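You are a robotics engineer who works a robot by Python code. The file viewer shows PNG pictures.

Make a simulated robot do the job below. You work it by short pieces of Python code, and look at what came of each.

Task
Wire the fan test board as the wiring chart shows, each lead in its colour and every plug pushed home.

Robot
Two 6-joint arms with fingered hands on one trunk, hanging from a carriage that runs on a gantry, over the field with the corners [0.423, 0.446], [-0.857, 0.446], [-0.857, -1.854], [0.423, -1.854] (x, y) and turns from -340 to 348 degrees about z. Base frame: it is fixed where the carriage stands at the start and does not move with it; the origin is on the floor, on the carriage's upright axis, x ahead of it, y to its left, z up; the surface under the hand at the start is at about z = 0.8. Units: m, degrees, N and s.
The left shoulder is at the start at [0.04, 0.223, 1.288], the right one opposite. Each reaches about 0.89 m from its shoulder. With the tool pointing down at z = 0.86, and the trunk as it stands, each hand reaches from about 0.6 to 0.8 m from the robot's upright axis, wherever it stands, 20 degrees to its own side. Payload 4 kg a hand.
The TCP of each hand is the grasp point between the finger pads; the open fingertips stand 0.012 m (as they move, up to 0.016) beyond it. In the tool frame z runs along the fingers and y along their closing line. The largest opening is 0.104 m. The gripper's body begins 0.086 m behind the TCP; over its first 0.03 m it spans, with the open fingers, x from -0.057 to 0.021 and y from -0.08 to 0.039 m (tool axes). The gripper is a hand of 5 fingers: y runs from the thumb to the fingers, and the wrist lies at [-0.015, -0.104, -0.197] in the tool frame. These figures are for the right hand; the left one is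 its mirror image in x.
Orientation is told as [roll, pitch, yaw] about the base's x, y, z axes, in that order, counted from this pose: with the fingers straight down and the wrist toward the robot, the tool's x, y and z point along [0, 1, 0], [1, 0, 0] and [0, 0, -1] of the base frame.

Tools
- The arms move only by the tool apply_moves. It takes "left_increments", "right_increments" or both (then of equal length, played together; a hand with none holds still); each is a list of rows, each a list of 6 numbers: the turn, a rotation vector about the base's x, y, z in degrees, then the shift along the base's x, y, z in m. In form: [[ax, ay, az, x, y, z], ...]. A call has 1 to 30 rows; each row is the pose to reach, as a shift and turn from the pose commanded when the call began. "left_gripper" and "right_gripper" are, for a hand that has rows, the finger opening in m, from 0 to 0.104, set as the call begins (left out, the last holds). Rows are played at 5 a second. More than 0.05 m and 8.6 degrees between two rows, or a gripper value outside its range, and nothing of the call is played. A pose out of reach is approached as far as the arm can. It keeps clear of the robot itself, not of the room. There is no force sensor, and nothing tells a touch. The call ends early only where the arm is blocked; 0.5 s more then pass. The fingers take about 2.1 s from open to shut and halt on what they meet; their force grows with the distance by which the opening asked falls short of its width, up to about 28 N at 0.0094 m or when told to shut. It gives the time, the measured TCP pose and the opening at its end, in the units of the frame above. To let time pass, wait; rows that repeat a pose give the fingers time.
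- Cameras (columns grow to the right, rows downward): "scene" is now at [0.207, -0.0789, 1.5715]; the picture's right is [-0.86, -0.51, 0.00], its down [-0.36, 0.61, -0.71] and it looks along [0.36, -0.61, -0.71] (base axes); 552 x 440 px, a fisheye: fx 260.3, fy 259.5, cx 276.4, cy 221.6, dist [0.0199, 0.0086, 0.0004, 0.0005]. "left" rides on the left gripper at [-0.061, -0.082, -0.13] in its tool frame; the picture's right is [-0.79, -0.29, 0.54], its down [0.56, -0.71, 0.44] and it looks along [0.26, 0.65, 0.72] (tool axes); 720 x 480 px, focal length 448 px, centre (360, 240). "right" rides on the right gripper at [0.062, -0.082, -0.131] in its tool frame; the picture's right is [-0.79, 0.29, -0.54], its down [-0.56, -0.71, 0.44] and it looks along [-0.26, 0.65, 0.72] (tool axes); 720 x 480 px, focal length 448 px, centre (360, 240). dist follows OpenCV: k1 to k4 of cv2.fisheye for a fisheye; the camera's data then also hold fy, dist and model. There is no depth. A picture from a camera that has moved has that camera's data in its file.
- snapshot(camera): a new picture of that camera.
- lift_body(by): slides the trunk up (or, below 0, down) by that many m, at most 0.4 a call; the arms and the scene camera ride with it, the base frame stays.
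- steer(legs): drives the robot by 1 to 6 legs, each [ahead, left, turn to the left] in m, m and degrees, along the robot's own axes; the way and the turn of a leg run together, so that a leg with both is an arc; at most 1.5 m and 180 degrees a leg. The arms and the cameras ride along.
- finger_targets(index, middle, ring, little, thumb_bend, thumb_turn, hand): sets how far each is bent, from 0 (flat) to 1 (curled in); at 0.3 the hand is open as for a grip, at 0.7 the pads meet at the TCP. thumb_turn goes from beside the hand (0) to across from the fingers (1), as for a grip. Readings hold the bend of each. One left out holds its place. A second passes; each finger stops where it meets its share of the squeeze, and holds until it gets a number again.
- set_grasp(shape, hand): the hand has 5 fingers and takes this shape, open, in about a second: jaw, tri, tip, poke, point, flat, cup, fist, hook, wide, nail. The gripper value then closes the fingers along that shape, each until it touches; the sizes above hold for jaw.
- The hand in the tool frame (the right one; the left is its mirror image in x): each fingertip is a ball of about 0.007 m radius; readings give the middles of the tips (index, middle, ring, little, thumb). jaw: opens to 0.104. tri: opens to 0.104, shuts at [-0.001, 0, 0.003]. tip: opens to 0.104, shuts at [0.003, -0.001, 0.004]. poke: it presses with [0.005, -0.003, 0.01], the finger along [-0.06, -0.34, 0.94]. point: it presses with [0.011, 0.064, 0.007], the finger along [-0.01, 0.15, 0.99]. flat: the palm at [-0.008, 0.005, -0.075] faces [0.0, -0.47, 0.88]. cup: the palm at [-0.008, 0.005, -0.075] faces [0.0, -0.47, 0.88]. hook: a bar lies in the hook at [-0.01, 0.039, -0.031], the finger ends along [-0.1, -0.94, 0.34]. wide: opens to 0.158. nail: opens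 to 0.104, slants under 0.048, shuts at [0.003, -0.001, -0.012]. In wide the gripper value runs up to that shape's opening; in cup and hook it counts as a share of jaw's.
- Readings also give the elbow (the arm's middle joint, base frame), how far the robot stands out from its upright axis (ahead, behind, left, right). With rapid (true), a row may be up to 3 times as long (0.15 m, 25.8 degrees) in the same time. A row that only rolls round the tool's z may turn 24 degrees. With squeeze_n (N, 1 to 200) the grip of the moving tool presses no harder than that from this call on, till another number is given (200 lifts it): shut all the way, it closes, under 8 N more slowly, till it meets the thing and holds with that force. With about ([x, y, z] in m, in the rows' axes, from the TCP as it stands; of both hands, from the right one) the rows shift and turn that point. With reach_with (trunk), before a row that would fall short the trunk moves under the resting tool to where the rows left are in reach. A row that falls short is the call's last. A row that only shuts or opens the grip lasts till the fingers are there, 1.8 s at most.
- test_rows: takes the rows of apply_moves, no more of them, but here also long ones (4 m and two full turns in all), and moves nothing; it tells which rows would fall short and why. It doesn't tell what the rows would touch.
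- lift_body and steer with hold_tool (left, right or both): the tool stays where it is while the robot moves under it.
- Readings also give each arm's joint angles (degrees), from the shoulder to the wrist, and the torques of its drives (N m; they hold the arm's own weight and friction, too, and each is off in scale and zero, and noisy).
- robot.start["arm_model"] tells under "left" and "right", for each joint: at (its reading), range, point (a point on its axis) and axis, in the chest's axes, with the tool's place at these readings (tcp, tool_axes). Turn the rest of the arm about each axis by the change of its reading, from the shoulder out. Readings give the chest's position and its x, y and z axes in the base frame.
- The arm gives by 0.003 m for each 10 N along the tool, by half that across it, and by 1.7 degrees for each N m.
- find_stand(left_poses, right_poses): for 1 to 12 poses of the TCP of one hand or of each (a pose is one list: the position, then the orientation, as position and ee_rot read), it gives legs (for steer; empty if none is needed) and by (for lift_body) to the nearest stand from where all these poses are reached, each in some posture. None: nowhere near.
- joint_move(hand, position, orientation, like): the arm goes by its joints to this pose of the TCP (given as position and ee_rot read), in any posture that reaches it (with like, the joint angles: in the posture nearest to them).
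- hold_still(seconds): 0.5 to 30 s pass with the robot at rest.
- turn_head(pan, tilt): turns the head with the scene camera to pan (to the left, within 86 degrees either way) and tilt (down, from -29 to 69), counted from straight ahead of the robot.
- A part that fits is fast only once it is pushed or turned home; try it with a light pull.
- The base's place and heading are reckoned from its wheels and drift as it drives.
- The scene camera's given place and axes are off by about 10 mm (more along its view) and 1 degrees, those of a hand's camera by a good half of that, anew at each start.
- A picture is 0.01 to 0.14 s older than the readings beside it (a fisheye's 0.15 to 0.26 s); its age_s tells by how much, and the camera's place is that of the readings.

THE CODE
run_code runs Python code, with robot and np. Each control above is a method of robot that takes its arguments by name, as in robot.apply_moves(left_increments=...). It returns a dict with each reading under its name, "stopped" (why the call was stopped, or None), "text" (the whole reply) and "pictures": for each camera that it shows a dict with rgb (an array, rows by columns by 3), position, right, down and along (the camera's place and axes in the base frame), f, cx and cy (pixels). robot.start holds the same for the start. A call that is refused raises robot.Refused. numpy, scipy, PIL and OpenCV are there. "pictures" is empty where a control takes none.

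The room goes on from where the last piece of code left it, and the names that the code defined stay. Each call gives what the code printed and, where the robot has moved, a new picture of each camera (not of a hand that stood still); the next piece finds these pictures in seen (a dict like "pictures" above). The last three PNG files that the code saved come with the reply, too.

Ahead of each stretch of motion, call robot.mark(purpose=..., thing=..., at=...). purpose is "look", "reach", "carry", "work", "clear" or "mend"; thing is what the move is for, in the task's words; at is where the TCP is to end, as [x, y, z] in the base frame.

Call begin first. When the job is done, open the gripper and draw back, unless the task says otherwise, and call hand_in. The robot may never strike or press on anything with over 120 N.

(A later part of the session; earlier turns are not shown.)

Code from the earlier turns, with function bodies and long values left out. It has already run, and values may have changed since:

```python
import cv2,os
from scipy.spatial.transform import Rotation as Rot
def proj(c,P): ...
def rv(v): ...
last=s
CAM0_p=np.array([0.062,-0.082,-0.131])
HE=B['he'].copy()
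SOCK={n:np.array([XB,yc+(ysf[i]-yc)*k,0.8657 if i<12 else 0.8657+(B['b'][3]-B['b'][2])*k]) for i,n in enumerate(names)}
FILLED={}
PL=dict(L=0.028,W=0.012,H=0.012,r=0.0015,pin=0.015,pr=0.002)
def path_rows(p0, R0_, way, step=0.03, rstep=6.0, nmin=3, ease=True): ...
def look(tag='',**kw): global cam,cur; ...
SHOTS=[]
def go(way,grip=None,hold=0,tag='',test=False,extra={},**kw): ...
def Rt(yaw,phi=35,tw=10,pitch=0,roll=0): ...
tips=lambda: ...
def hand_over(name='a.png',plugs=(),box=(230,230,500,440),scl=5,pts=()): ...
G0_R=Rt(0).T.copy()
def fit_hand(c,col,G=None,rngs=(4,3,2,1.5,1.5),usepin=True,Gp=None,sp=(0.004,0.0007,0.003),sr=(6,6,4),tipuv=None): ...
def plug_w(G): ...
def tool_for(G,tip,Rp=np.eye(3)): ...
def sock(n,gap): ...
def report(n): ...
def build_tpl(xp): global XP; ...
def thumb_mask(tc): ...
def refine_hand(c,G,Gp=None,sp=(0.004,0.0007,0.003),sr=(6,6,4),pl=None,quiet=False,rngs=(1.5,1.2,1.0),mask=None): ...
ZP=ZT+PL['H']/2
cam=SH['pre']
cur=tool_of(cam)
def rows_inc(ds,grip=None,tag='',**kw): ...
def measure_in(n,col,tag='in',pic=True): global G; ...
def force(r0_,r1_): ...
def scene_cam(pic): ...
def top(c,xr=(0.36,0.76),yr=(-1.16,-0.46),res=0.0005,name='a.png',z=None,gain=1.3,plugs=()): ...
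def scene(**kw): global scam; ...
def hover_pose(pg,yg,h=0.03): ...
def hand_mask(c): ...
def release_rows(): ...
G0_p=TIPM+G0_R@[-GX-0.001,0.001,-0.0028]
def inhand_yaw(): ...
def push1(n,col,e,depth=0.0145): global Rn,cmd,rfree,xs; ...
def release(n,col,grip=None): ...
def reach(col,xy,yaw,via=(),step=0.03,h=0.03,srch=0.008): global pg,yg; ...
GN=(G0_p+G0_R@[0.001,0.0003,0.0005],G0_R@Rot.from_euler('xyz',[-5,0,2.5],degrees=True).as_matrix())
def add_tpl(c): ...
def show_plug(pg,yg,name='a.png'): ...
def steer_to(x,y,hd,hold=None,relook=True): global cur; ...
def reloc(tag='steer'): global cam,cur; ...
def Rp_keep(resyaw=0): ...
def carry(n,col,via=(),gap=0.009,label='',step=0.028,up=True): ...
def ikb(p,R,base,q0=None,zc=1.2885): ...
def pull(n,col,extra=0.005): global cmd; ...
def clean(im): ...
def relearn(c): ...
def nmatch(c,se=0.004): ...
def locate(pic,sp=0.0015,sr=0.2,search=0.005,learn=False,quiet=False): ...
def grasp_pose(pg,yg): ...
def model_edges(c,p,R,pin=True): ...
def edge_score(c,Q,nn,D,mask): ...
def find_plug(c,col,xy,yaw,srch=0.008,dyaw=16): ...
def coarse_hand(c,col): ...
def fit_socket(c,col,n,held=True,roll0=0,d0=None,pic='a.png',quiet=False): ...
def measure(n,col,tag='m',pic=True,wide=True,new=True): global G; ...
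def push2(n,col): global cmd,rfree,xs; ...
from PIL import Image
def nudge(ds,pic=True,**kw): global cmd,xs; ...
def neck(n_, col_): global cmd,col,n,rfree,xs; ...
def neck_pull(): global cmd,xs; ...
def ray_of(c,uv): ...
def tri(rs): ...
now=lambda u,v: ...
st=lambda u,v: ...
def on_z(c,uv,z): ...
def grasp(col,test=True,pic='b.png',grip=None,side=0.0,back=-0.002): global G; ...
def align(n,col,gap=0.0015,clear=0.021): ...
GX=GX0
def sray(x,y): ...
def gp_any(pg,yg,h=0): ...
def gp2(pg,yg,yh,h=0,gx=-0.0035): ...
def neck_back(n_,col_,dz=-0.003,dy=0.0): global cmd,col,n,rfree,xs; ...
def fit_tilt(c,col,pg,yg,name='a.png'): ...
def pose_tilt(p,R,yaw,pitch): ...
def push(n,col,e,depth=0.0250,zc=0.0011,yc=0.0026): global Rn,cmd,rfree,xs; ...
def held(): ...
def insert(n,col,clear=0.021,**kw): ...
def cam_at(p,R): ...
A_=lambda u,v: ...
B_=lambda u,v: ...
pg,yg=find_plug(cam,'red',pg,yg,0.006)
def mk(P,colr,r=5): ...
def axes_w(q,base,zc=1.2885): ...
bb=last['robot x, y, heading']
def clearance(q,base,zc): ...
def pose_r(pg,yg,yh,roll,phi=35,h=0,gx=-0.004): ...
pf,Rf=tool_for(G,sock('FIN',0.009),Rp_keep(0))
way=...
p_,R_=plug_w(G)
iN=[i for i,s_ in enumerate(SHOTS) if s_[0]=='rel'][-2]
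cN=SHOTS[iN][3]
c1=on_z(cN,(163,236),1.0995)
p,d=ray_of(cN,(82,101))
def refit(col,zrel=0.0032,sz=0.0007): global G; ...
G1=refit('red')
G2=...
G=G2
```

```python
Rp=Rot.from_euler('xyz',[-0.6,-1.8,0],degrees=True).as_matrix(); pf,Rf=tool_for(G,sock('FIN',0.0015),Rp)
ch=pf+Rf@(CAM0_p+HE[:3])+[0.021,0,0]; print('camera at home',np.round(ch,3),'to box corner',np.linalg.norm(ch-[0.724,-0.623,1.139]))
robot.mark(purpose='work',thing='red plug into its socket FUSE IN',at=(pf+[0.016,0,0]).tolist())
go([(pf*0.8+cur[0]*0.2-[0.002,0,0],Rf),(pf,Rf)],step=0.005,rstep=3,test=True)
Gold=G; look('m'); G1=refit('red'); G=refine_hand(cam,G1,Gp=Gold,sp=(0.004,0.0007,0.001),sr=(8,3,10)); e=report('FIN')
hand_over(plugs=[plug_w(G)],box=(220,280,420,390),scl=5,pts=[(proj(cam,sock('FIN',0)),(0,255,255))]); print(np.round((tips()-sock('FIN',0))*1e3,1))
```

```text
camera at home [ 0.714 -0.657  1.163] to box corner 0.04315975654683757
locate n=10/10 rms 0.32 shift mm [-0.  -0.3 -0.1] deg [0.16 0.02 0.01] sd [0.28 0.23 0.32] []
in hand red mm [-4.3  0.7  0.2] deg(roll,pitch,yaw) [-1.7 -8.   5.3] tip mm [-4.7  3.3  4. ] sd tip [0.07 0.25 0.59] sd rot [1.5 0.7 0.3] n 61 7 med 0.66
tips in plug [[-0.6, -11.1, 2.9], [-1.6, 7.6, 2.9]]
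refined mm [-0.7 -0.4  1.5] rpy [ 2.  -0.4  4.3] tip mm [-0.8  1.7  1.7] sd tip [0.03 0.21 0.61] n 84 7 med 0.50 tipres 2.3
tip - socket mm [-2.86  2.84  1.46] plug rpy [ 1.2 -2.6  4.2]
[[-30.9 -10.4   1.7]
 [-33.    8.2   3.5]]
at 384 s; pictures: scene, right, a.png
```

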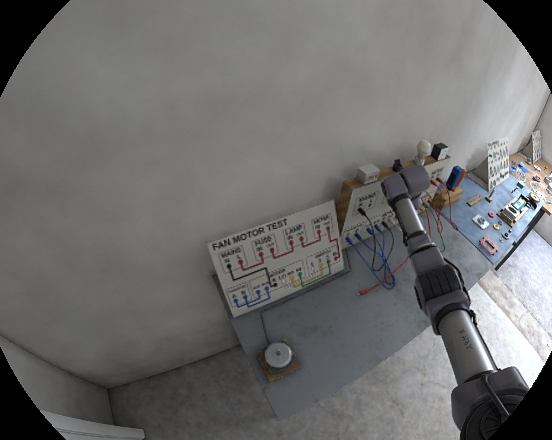

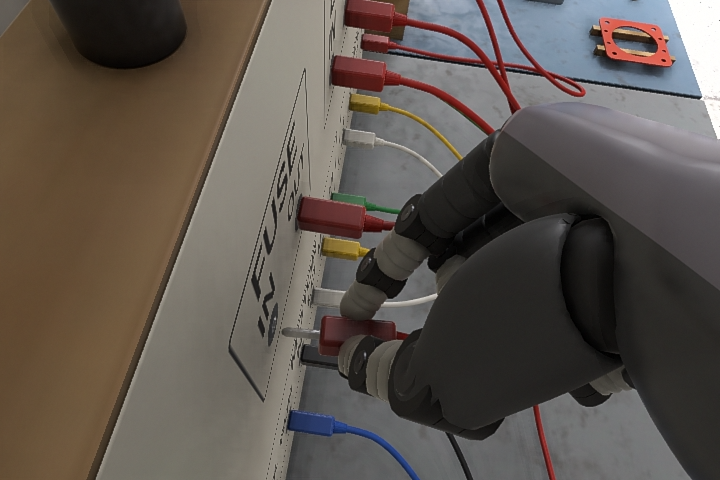

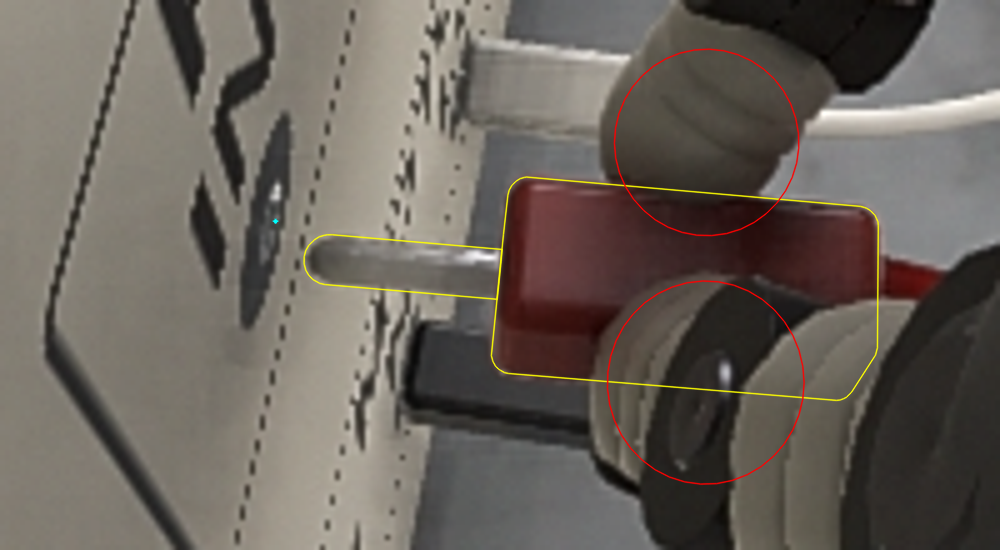

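```python
x=push('FIN','red',np.array([-0.0028,0.0026,0.0010]),depth=0.0245,zc=0.0004,yc=0.003)
if x[0]<0.0004: x=pull('FIN','red')
```

```text
F [11.2  5.3  1.1]
socket FIN red gap mm -0.72 rpy [ 9.9 -2.2  3.6] n 79 feat 0
camera to board 3.9 mm lag [ 5.3  3.9 -0.5] tips [[-9.0, -11.6, 2.6], [-13.3, 6.6, 3.5]]
socket FIN red gap mm -0.08 rpy [ 0.1  2.8 -2.5] n 86 feat 3
pull F [-5.5  6.3  3.9]
at 387 s; pictures: scene, right, a.png, b.png
```

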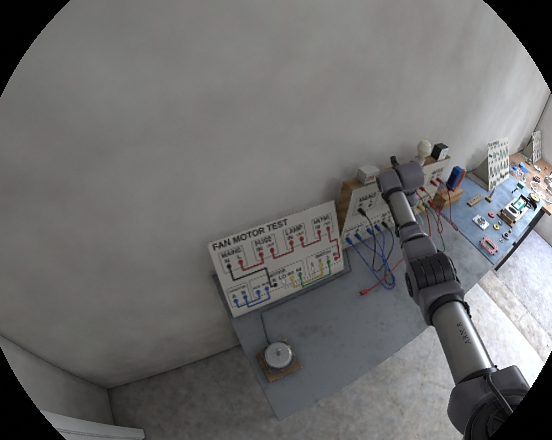

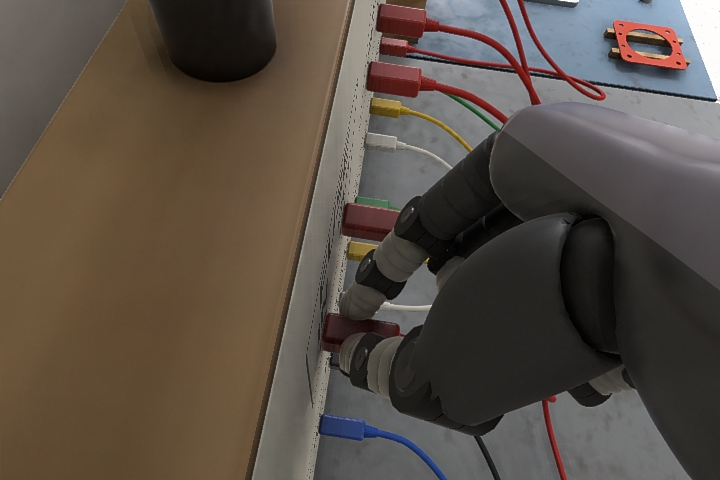

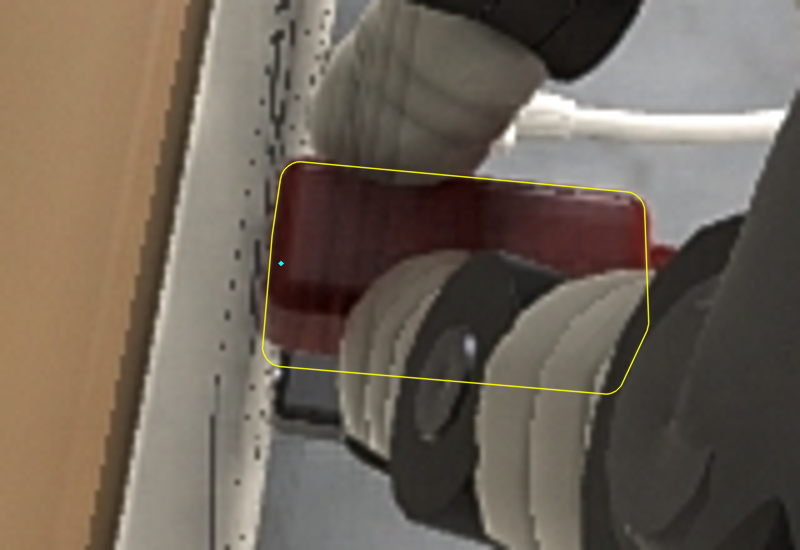

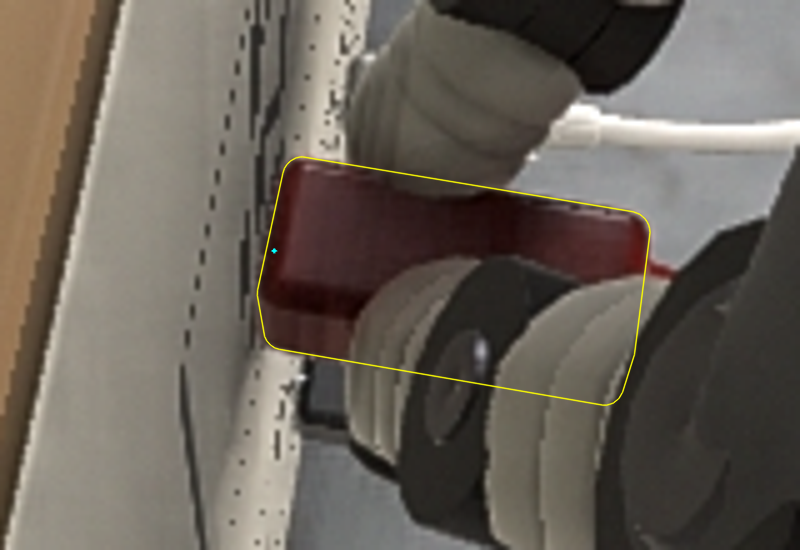

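```python
release('FIN','red')
scene(name='a.png',xr=(0.40,0.72),yr=(-0.80,-0.40),res=0.0004)
for via in [[(0.60,-0.61,1.045,0),(0.565,-0.50,0.99,8),(0.545,-0.485,0.90,35),(0.535,-0.50,0.858,62)],[(0.60,-0.61,1.045,0),(0.57,-0.49,0.98,5),(0.555,-0.46,0.885,30),(0.54,-0.49,0.85,58)]]:
  for yh in (84,70,60):
    way=[(np.array(v[:3]),Rt(v[3])) for v in via]+[gp2([0.525,-0.497,ZP],82,yh,0.03,gx=GX)]
    print(yh,[ikb(*w,bb)[0] for w in way]); print(robot.test_rows(right_increments=path_rows(*cur,way,rstep=7))['text'][:140])
```

```text
socket FIN red gap mm -0.31 rpy [ 3.  -1.7 -1.1] n 125 feat 9
84 [[-12, 79, 0, 106, 31, -78, 144], [-11, 56, 0, 120, 11, -89, 134], [-36, 68, 0, 112, 6, -47, 137], [-37, 69, 0, 98, 27, -16, 100], [-24, 72, 0, 86, 109, -27, 5]]
every row is in reach
right fingertips at the last pose, as now bent (base frame): [[0.544, -0.513, 0.838], [0.517, -0.553, 0.876], [0.508, 
70 [[-12, 79, 0, 106, 31, -78, 144], [-11, 56, 0, 120, 11, -89, 134], [-36, 68, 0, 112, 6, -47, 137], [-37, 69, 0, 98, 27, -16, 100], [-38, 72, 0, 95, 59, -10, 65]]
every row is in reach
right fingertips at the last pose, as now bent (base frame): [[0.54, -0.517, 0.838], [0.504, -0.549, 0.876], [0.492, -
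60 [[-12, 79, 0, 106, 31, -78, 144], [-11, 56, 0, 120, 11, -89, 134], [-36, 68, 0, 112, 6, -47, 137], [-37, 69, 0, 98, 27, -16, 100], [-40, 68, 0, 95, 19, -12, 107]]
every row is in reach
right fingertips at the last pose, as now bent (base frame): [[0.537, -0.519, 0.838], [0.496, -0.545, 0.876], [0.482, 
84 [[-12, 79, 0, 106, 31, -78, 144], [-4, 45, 0, 117, 3, -94, 126], [-20, 46, 0, 112, 4, -61, 117], [-32, 62, 0, 100, 25, -24, 97], [-24, 72, 0, 86, 109, -27, 5]]
every row is in reach
right fingertips at the last pose, as now bent (base frame): [[0.544, -0.513, 0.838], [0.517, -0.553, 0.876], [0.508, 
70 [[-12, 79, 0, 106, 31, -78, 144], [-4, 45, 0, 117, 3, -94, 126], [-20, 46, 0, 112, 4, -61, 117], [-32, 62, 0, 100, 25, -24, 97], [-38, 72, 0, 95, 59, -10, 65]]
every row is in reach
right fingertips at the last pose, as now bent (base frame): [[0.54, -0.517, 0.838], [0.504, -0.549, 0.876], [0.492, -
60 [[-12, 79, 0, 106, 31, -78, 144], [-4, 45, 0, 117, 3, -94, 126], [-20, 46, 0, 112, 4, -61, 117], [-32, 62, 0, 100, 25, -24, 97], [-40, 68, 0, 95, 19, -12, 107]]
every row is in reach
right fingertips at the last pose, as now bent (base frame): [[0.537, -0.519, 0.838], [0.496, -0.545, 0.876], [0.482,
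at 388 s; pictures: scene, right, c.png, a.png
```

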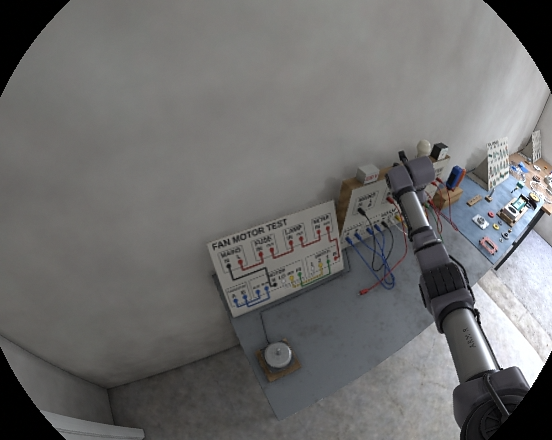

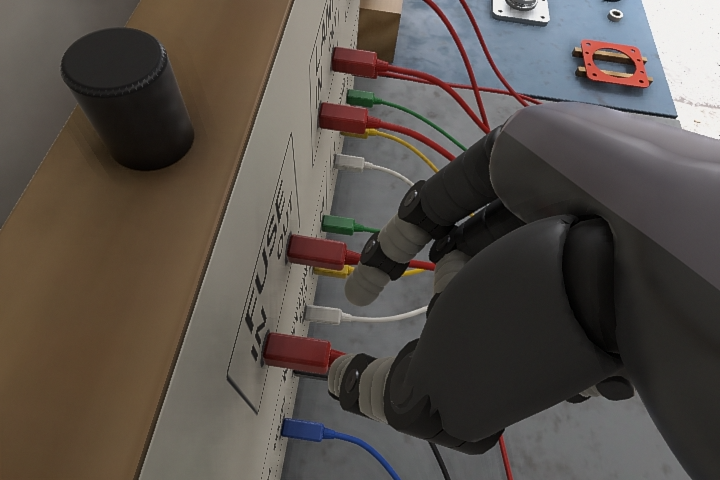

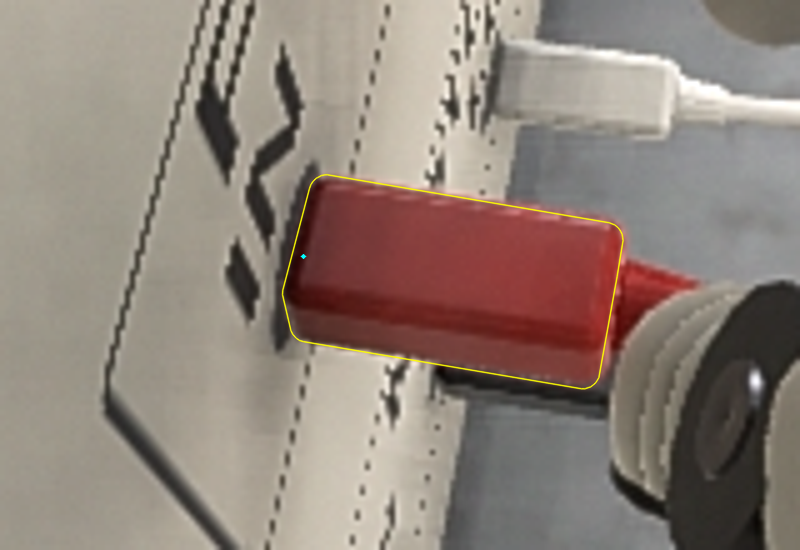

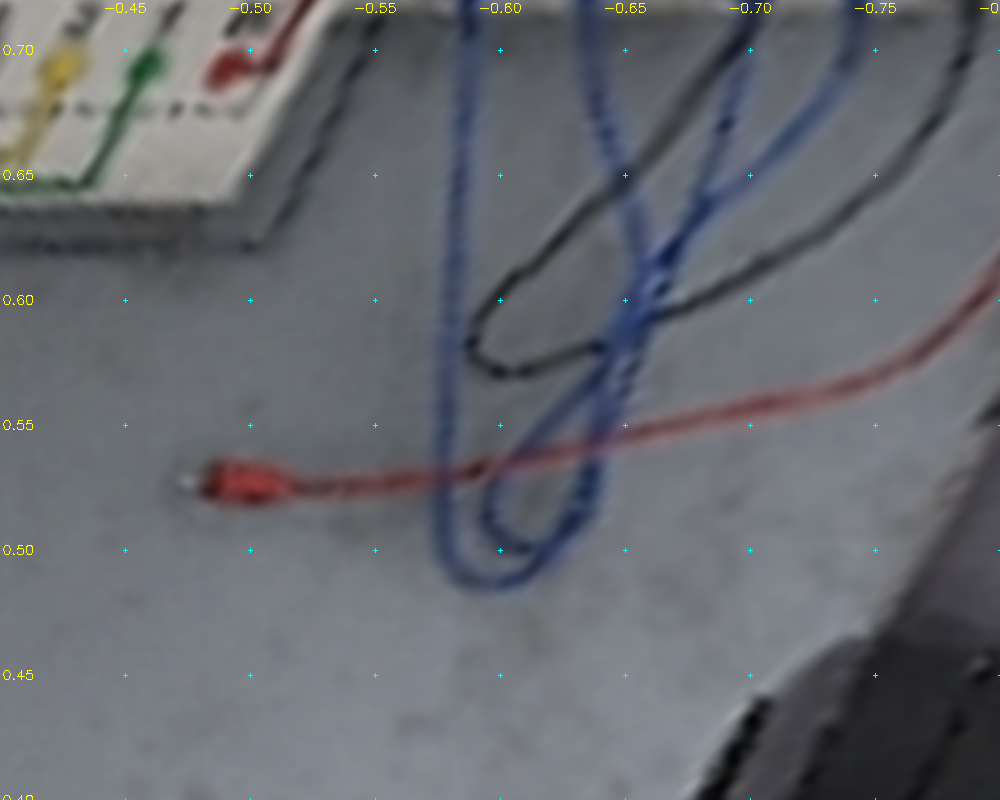

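```python
robot.mark(purpose='reach',thing='red lead plug',at=grasp_pose([0.527,-0.497,ZP],87)[0].tolist())
steer_to(0.04,-0.20,6,hold='right'); bb=last['robot x, y, heading']; print(cur[0],last['stopped'])
via=[(0.61,-0.62,1.048,2),(0.565,-0.515,1.0,14),(0.54,-0.49,0.90,52)]
print([ikb(np.array(v[:3]),Rt(v[3]),bb)[0] for v in via],ikb(*hover_pose([0.527,-0.497,ZP],87),bb))
reach('red',[0.527,-0.497],87,via=via)
Image.fromarray(cam['rgb']).save('b.png')
```

```text
base [0.0389, -0.2037, 5.7] q [37.1, 28.4, 0.0, 81.8, -6.0, -100.8, 102.5]
locate n=9/9 rms 0.11 shift mm [-1.3  1.   0. ] deg [ 0.09  0.06 -0.05] sd [0.5  0.4  0.42] []
OFF [-0.4 -0.5 -1.2] 0.07
[ 0.676  -0.7077  1.0366] None
[[23, 19, 0, 109, -20, -106, 102], [12, -1, 0, 120, -33, -97, 89], [-9, 17, 0, 122, 2, -70, 74]] ([-12, 40, 0, 109, 52, -50, 35], np.True_, 35)
q [-12.2, 41.5, 0.0, 108.6, 52.9, -48.7, 35.8]
locate n=2/2 rms 0.23 shift mm [3.7 0.4 0. ] deg [-0.   -0.11  0.11] sd [0.99 0.91 0.89] []
plug red [ 0.5269 -0.4959 82.4693] n 106 med 0.18
at 398 s; pictures: scene, right, left, a.png, b.png
```

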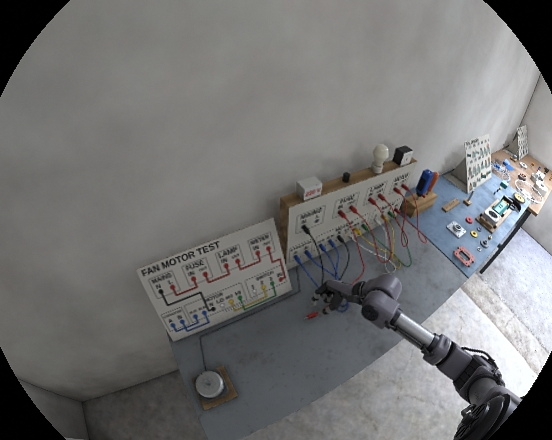

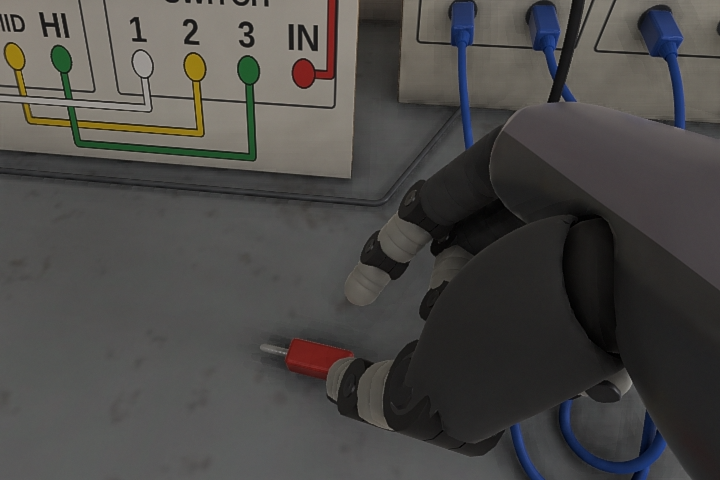

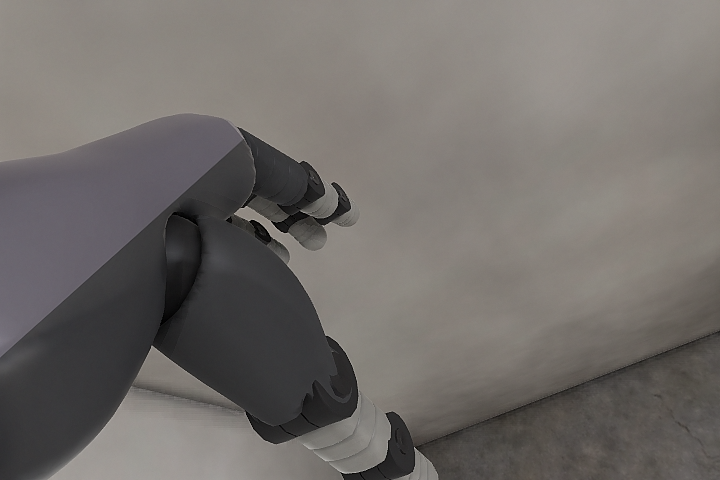

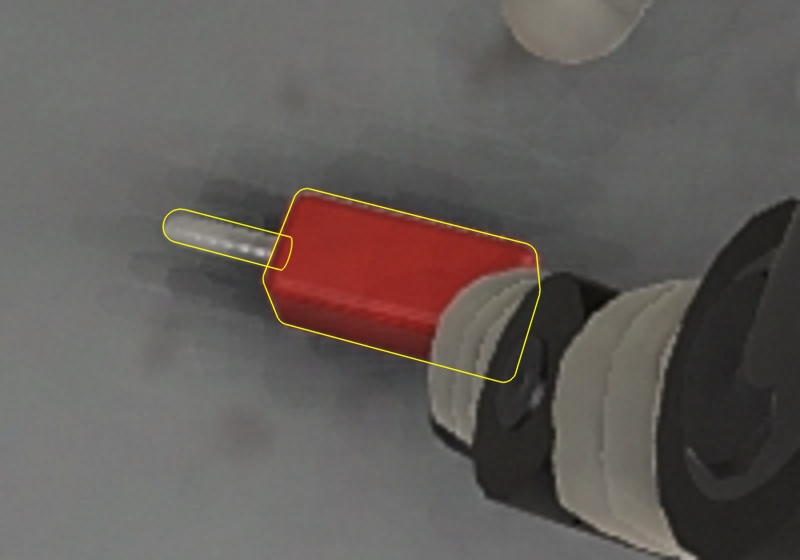

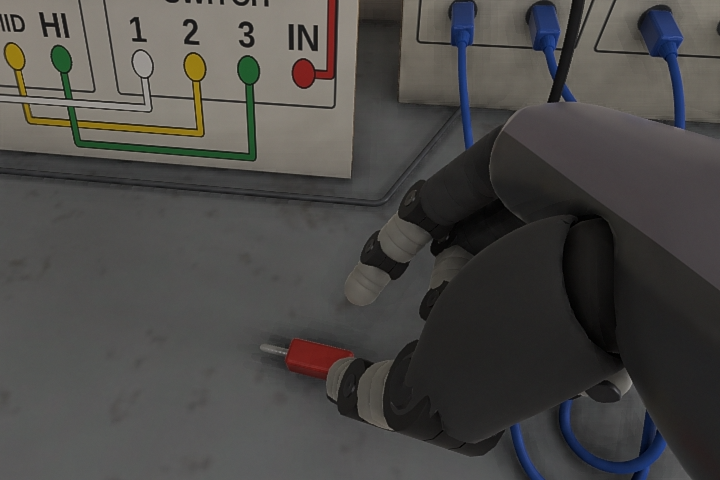

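```python
pgr,Rh=grasp_pose(pg,yg); Rp=rv([0,0,yg])
go([(pgr+Rp@[-0.002,0,0.012],Rh),(pgr,Rh)],step=0.009,test=True)
look('down'); p2,y2=find_plug(cam,'red',pg,yg,0.006,4); e=grasp_pose(p2,yg)[0]-cur[0]; print('err',np.round(e*1e3,1)); show_plug(p2,y2,name='b.png')
if np.linalg.norm(e)<0.004:
    e[2]=np.clip(e[2]-0.0005,-0.002,0.001); rows_inc([e]*4,grip=0.0,squeeze_n=12)
    look('pinch',quiet=True); print('w',last['right_gripper_width'],'tips z',tips()[:,2]); G=GN
    if held():
        e=carry('L','red',via=[(0.517,-0.52,0.915,50),(0.53,-0.58,0.995,18),(0.60,-0.616,1.014,3)],up=True,step=0.026)
        p_,R_=plug_w(G); print(np.round((tips()-p_)@R_*1e3,1))
        scene(name='c.png',xr=(0.36,0.76),yr=(-0.95,-0.35),res=0.0005)
```

```text
locate: no features
plug red [ 0.5241 -0.4961 82.9392] n 138 med 0.29
err [-0.8  0.4  0.9]
w 0.0042 tips z [0.8118 0.8097]
tip distance 0.0213
w 0.0039 [-0.0005, -0.0132, 0.0034] q [28.5, 14.3, 0.0, 90.0, -25.1, -94.9, 107.1]
locate n=18/18 rms 0.23 shift mm [ 0.4 -0.5  0.2] deg [0.03 0.05 0.15] sd [0.18 0.14 0.16] ['L']
in hand red mm [ 0.2  1.6 -0.7] deg(roll,pitch,yaw) [ 7.3 -1.4  7.9] tip mm [-0.1  5.4  0.2] sd tip [0.09 0.23 0.49] sd rot [1.5 0.7 0.4] n 64 7 med 0.65
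refined mm [0.4 1.9 0.2] rpy [ 7.3 -3.2  9.5] tip mm [-0.   6.4  2.1] sd tip [0.07 0.28 0.6 ] n 92 7 med 0.53 tipres 3.3
tip - socket mm [-8.27  4.1  -0.58] plug rpy [ 7.2 -3.8  7.8]
camera to board 54.7 mm
[[ -5.1 -11.5   3.7]
 [ -4.5  10.4   0.9]]
at 406 s; pictures: scene, right, b.png, a.png, c.png
```

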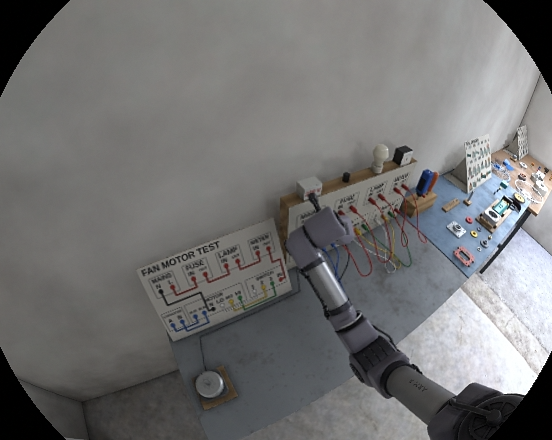

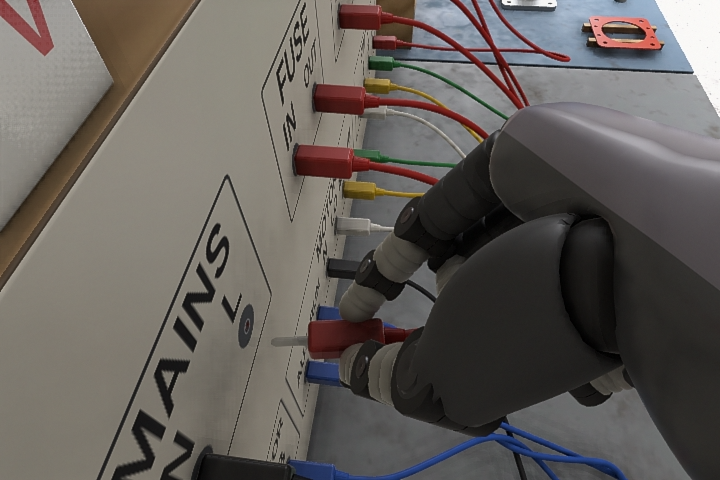

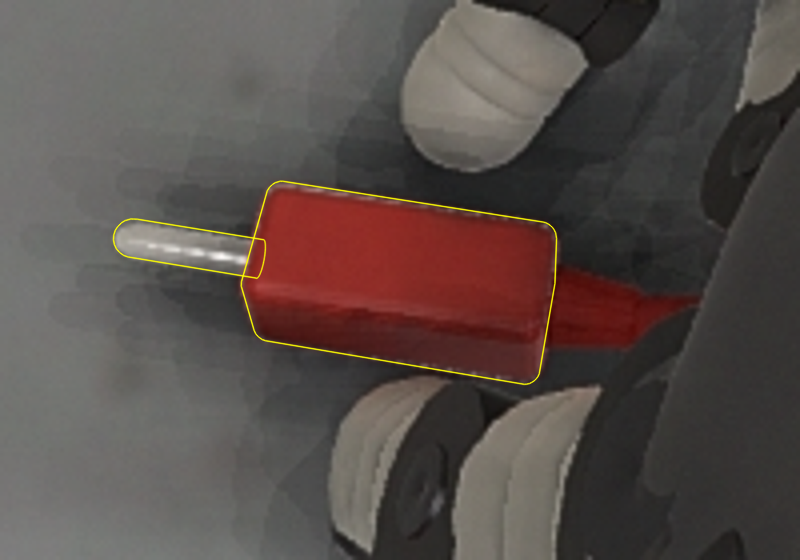

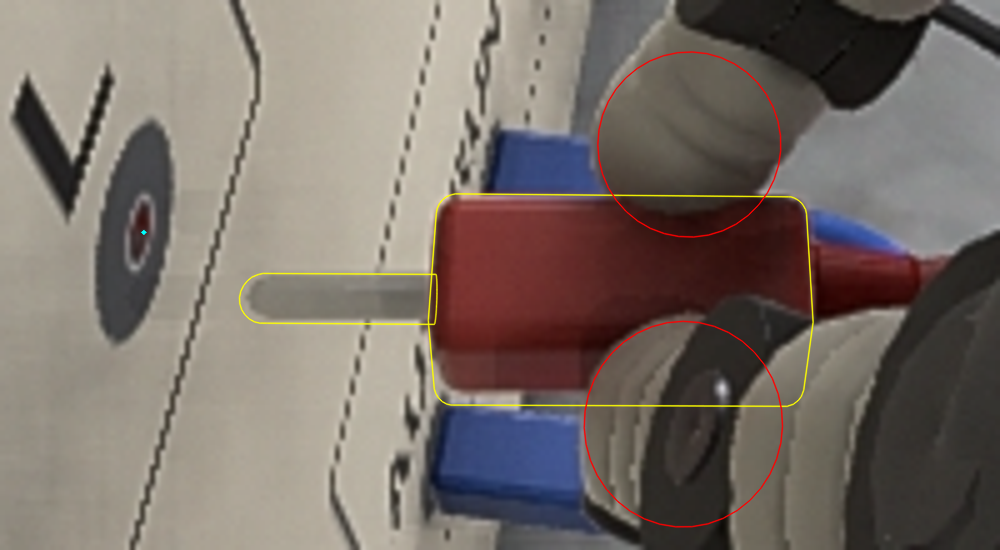

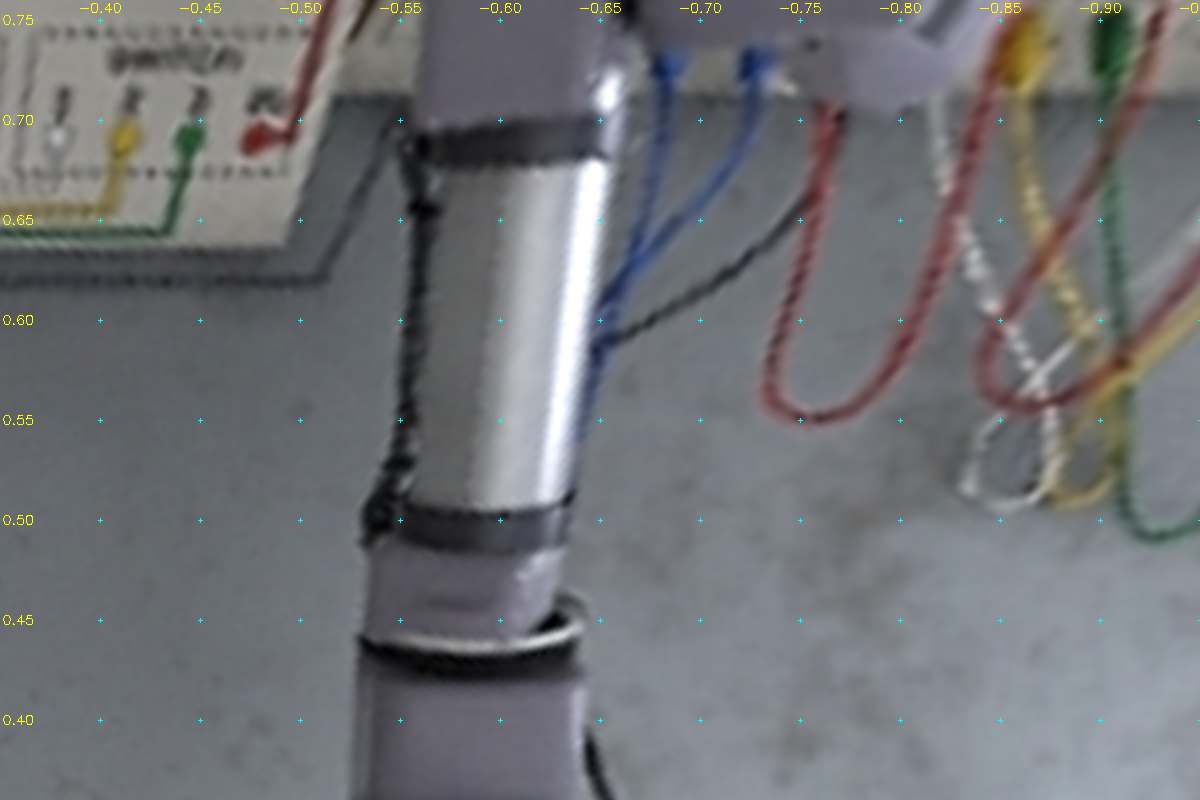

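```python
def refit2(col,G_,roll=-8):
    x=Rot.from_matrix(G0_R.T@G_[1]).as_rotvec(degrees=True); R=G0_R@rv([roll,-1,x[2]]); Gs=(G_[0]+G0_R@[0,-0.0005,-0.0008],R)
    G1=fit_hand(cam,col,Gs,rngs=(2,1.5,1.2),sr=(8,4,10))
    return refine_hand(cam,G1,Gp=(G0_p,G0_R@rv([roll,0,0])),sr=(4,2.5,10),rngs=(1.2,1.0,1.0))
G=refit2('red',G); e=report('L'); p_,R_=plug_w(G); print(np.round((tips()-p_)@R_*1e3,1))
hand_over(plugs=[plug_w(G)],box=(250,290,420,380),scl=6);
```

```text
in hand red mm [ 0.2  1.5 -0.8] deg(roll,pitch,yaw) [ 5.8 -1.4  8. ] tip mm [-0.1  5.3  0.1] sd tip [0.09 0.22 0.48] sd rot [1.4 0.6 0.4] n 59 7 med 0.52
refined mm [ 0.4  1.3 -0. ] rpy [-0.2 -2.2  8.6] tip mm [0.1 5.5 1. ] sd tip [0.08 0.14 0.47] n 108 7 med 0.55 tipres 1.4
tip - socket mm [-8.2   3.28 -2.4 ] plug rpy [-8.  -0.9  7.4]
[[ -5.  -11.5   0.8]
 [ -4.6  10.4   3.9]]
at 406 s; pictures: a.png
```

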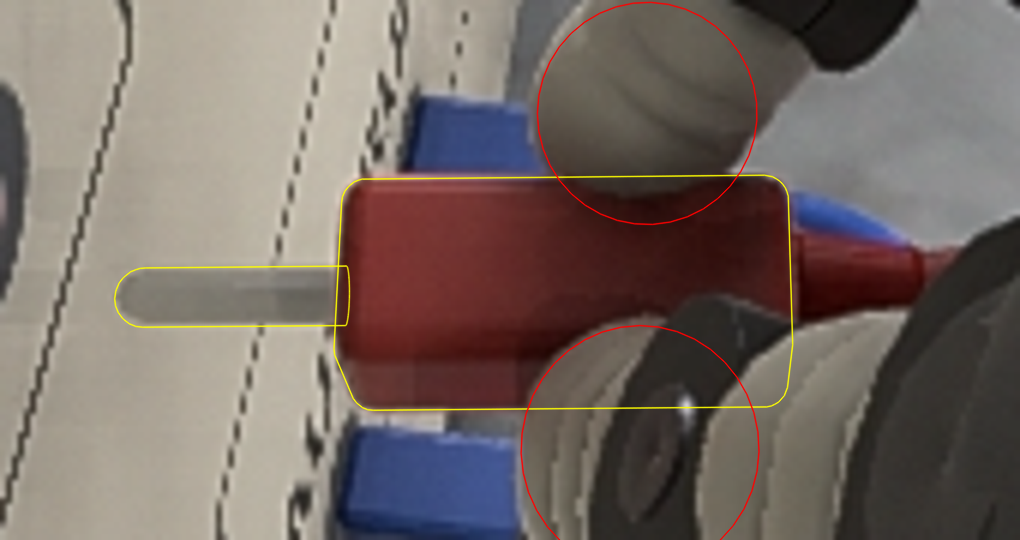

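```python
Gold=G; e=align('L','red',clear=0.016); G=refit2('red',Gold); e=report('L'); p_,R_=plug_w(G); print(np.round((tips()-p_)@R_*1e3,1))
hand_over(plugs=[plug_w(G)],box=(220,280,420,390),scl=5,pts=[(proj(cam,sock('L',0)),(0,255,255))]); print(cam['position'])
```

```text
aim yaw 1.0 pitch 0.0 clear 16.3
locate n=13/13 rms 0.32 shift mm [ 1.8 -1.5 -0.8] deg [-0.13  0.02  0.03] sd [0.25 0.17 0.27] ['L']
in hand red mm [-0.2  0.8 -1.2] deg(roll,pitch,yaw) [-7.3 -3.4 11.1] tip mm [-0.7  6.3  0.1] sd tip [0.1  0.23 0.54] sd rot [0.8 0.7 0.3] n 58 7 med 0.58
refined mm [-0.1  1.  -0.5] rpy [-7.7 -2.  11. ] tip mm [-0.7  6.4  0.1] sd tip [0.08 0.21 0.49] n 101 7 med 0.40 tipres 1.2
tip - socket mm [-2.01  0.57 -1.06] plug rpy [-7.9 -0.2  3.1]
camera to board 37.4 mm
in hand red mm [-0.2  0.8 -1.2] deg(roll,pitch,yaw) [-7.4 -3.2 11.3] tip mm [-0.8  6.4  0. ] sd tip [0.1  0.23 0.54] sd rot [0.8 0.7 0.3] n 55 7 med 0.51
refined mm [-0.2  1.1 -0.3] rpy [ 0.2 -2.7 10.9] tip mm [-0.7  6.4  1.1] sd tip [0.08 0.15 0.5 ] n 101 7 med 0.43 tipres 1.2
tip - socket mm [-2.02  0.6  -1.01] plug rpy [-8.  -0.1  3.1]
[[ -4.8 -11.1   1.5]
 [ -5.4  11.1   2.8]]
[ 0.6811 -0.5466  1.1543]
at 408 s; pictures: scene, right, a.png
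```

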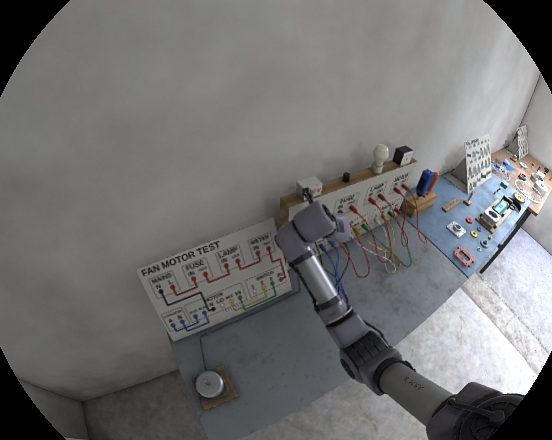

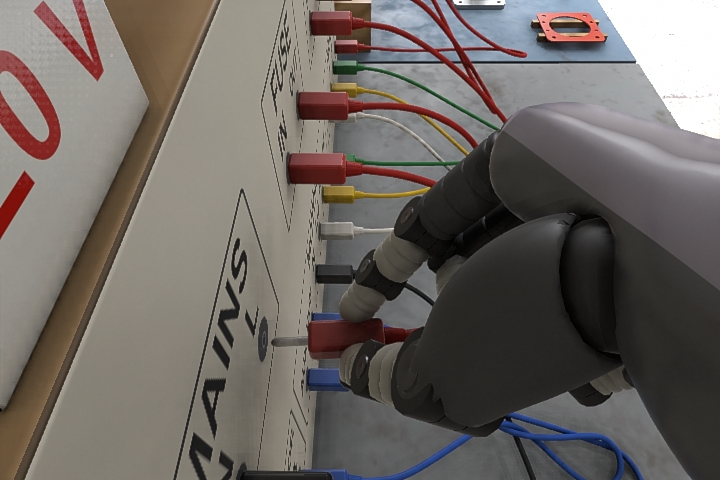

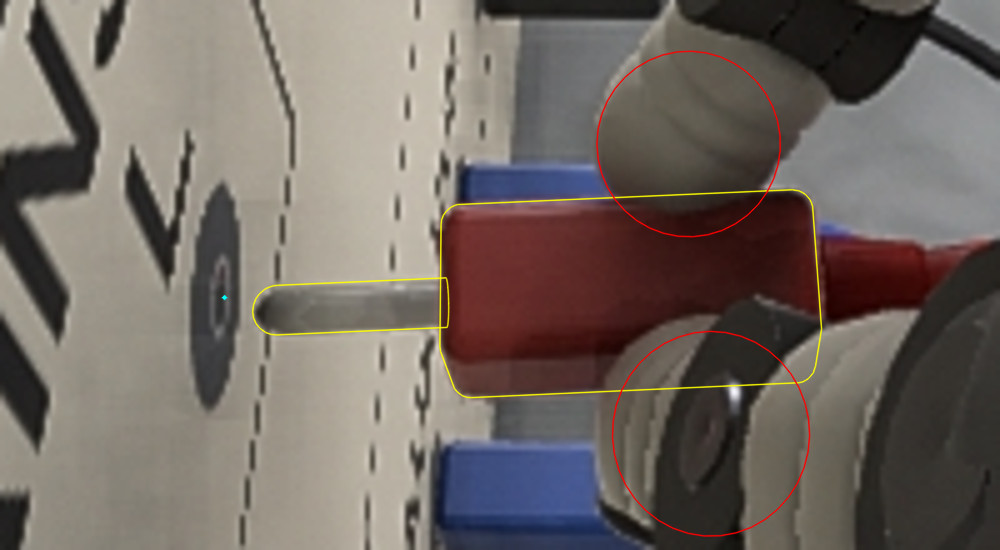

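```python
x=push('L','red',e)
if x[0]<0.0004: x=pull('L','red')
```

```text
F [12.5  3.1 -0.1]
socket L red gap mm -0.28 rpy [-1.6 -1.6  2.6] n 85 feat 4
camera to board 15.3 mm lag [ 5.8  1.3 -0.4] tips [[-13.3, -11.0, 4.2], [-18.4, 10.1, 1.7]]
socket L red gap mm -0.42 rpy [-7.6 -2.2  1.1] n 84 feat 5
pull F [-3.3  2.3  1.3]
at 410 s; pictures: scene, right, a.png, b.png
```

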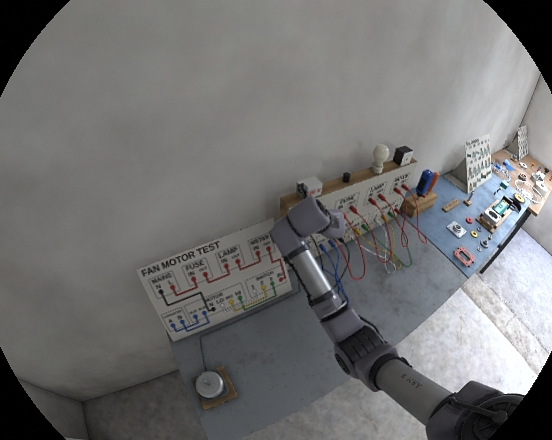

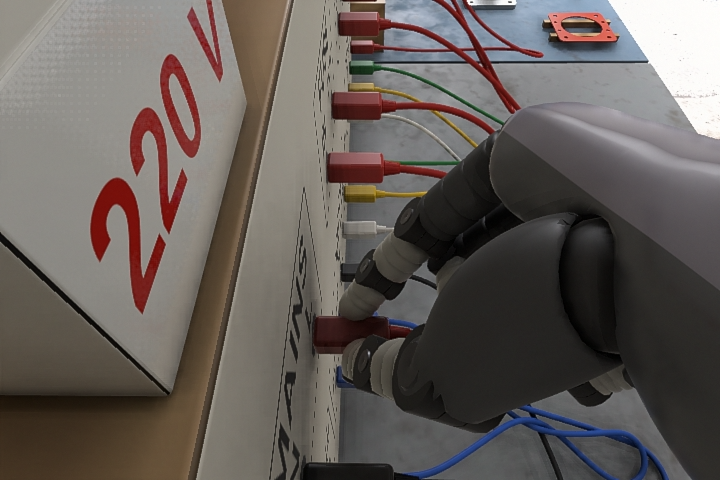

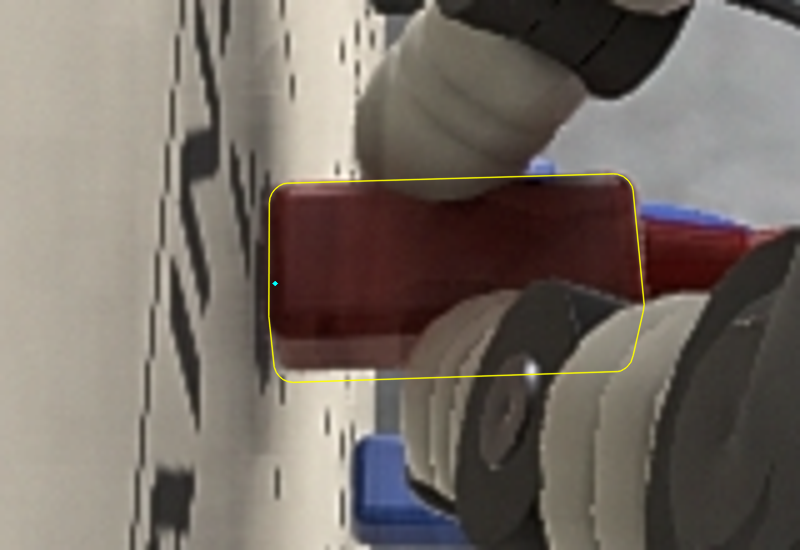

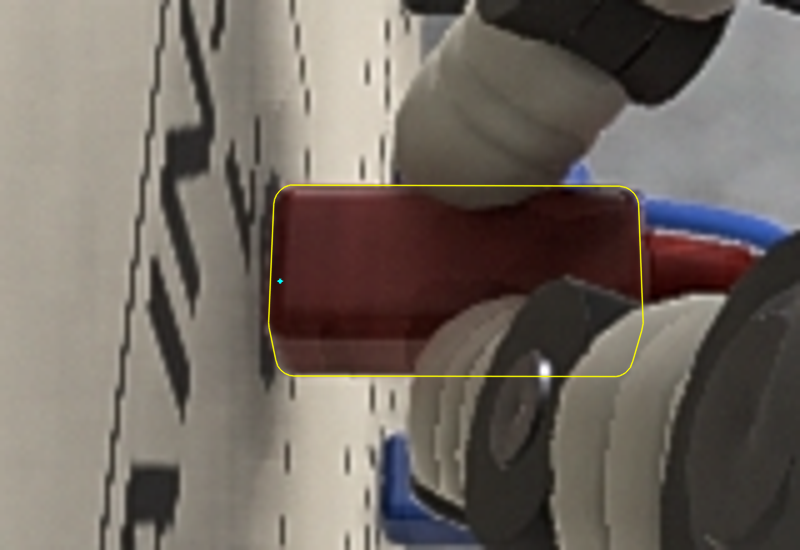

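```python
release('L','red')
print(len(FILLED),FILLED)
def visible(c,n_):
    P=np.array([sock(n_,0),sock(n_,0)-[PL['L'],0,0]]); u=proj(c,P)
    if ((P-c['position'])@c['along']).min()<0.03: return False
    if not((u[:,0]>15).all() and (u[:,0]<705).all() and (u[:,1]>14).all() and (u[:,1]<466).all()): return False
    m=hand_mask(c); return not any(m[int(v[1]),int(v[0])] for v in u) if m.dtype==bool and m.mean()<0.5 else True
rel=[i for i,s_ in enumerate(SHOTS) if s_[0]=='rel']
tiles=[]; 
for n_ in SOCK:
    out=[]
    for i in rel[::-1]:
        c=SHOTS[i][3]
        if visible(c,n_) and np.linalg.norm(sock(n_,0)-c['position'])<0.45:
            try: x=fit_near(c,FILLED[n_],n_,held=False,roll0=-5,pic=None,quiet=True)
            except Exception as ex: continue
            out.append((i,round(x[0]*1e3,1)))
            if len(out)==1:
                u=proj(c,sock(n_,0)-[0.012,0,0])[0]; r=int(448*0.03/np.linalg.norm(sock(n_,0)-c['position']))+4
                t=cv2.getRectSubPix(np.clip(c['rgb']*1.3,0,255).astype(np.uint8),(2*r,int(1.4*r)),(float(u[0]),float(u[1]))); t=cv2.resize(t,(280,196),interpolation=cv2.INTER_CUBIC); cv2.putText(t,'%s #%d'%(n_,i),(4,16),0,0.55,(255,255,0),2); tiles.append(t)
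            if len(out)==3: break
    print(n_,FILLED[n_],out)
while len(tiles)%5: tiles.append(np.zeros_like(tiles[0]))
Image.fromarray(np.vstack([np.hstack(tiles[i:i+5]) for i in range(0,len(tiles),5)])).save('a.png'); print(len(SHOTS))
```

```text
socket L red gap mm -0.39 rpy [-6.8 -2.8  1.1] n 141 feat 13
20 {'S3': 'green', 'HI': 'green', 'SIN': 'red', 'MOUT': 'red', 'MN': 'black', 'RUN': 'blue', 'B': 'blue', 'S1': 'white', 'LO': 'white', 'MID': 'yellow', 'S2': 'yellow', 'MIN': 'red', 'LOUT': 'red', 'LIN': 'red', 'FOUT': 'red', 'AUX': 'blue', 'N': 'black', 'A': 'blue', 'FIN': 'red', 'L': 'red'}
A blue [(180, np.float64(-0.4))]
B blue [(180, np.float64(0.0)), (172, np.float64(-0.9)), (72, np.float64(0.0))]
AUX blue [(197, np.float64(0.1)), (180, np.float64(-0.0)), (172, np.float64(-0.3))]
RUN blue [(197, np.float64(-1.0)), (188, np.float64(-0.4)), (180, np.float64(-0.5))]
MN black [(197, np.float64(-0.4)), (188, np.float64(-0.4)), (180, np.float64(-0.2))]
LO white [(197, np.float64(-1.3)), (188, np.float64(-0.6)), (180, np.float64(-1.2))]
MID yellow [(197, np.float64(-1.4)), (188, np.float64(-0.1)), (180, np.float64(0.0))]
HI green [(197, np.float64(-0.9)), (188, np.float64(-0.4)), (164, np.float64(-0.2))]
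S1 white [(188, np.float64(-0.8)), (164, np.float64(-1.4)), (155, np.float64(-1.1))]
S2 yellow [(155, np.float64(2.8)), (147, np.float64(-1.3)), (135, np.float64(-1.0))]
S3 green [(147, np.float64(-0.6)), (135, np.float64(-1.0)), (125, np.float64(0.8))]
SIN red [(147, np.float64(-0.6)), (135, np.float64(0.3)), (125, np.float64(0.0))]
N black [(180, np.float64(-0.1)), (172, np.float64(-0.4)), (72, np.float64(3.5))]
few edges
few edges
L red [(197, np.float64(-0.4)), (172, np.float64(0.5)), (164, np.float64(2.7))]
FIN red [(197, np.float64(-0.3)), (188, np.float64(-0.3)), (172, np.float64(0.3))]
FOUT red [(197, np.float64(-0.1)), (188, np.float64(-0.1)), (172, np.float64(0.4))]
LIN red [(197, np.float64(0.3)), (188, np.float64(-0.0)), (172, np.float64(-0.8))]
LOUT red [(197, np.float64(-0.7)), (188, np.float64(0.3)), (155, np.float64(-0.0))]
MIN red [(155, np.float64(0.1)), (147, np.float64(0.1)), (135, np.float64(0.1))]
MOUT red [(155, np.float64(-0.2)), (147, np.float64(0.1)), (135, np.float64(-0.0))]
198
at 412 s; pictures: scene, right, c.png, a.png
```

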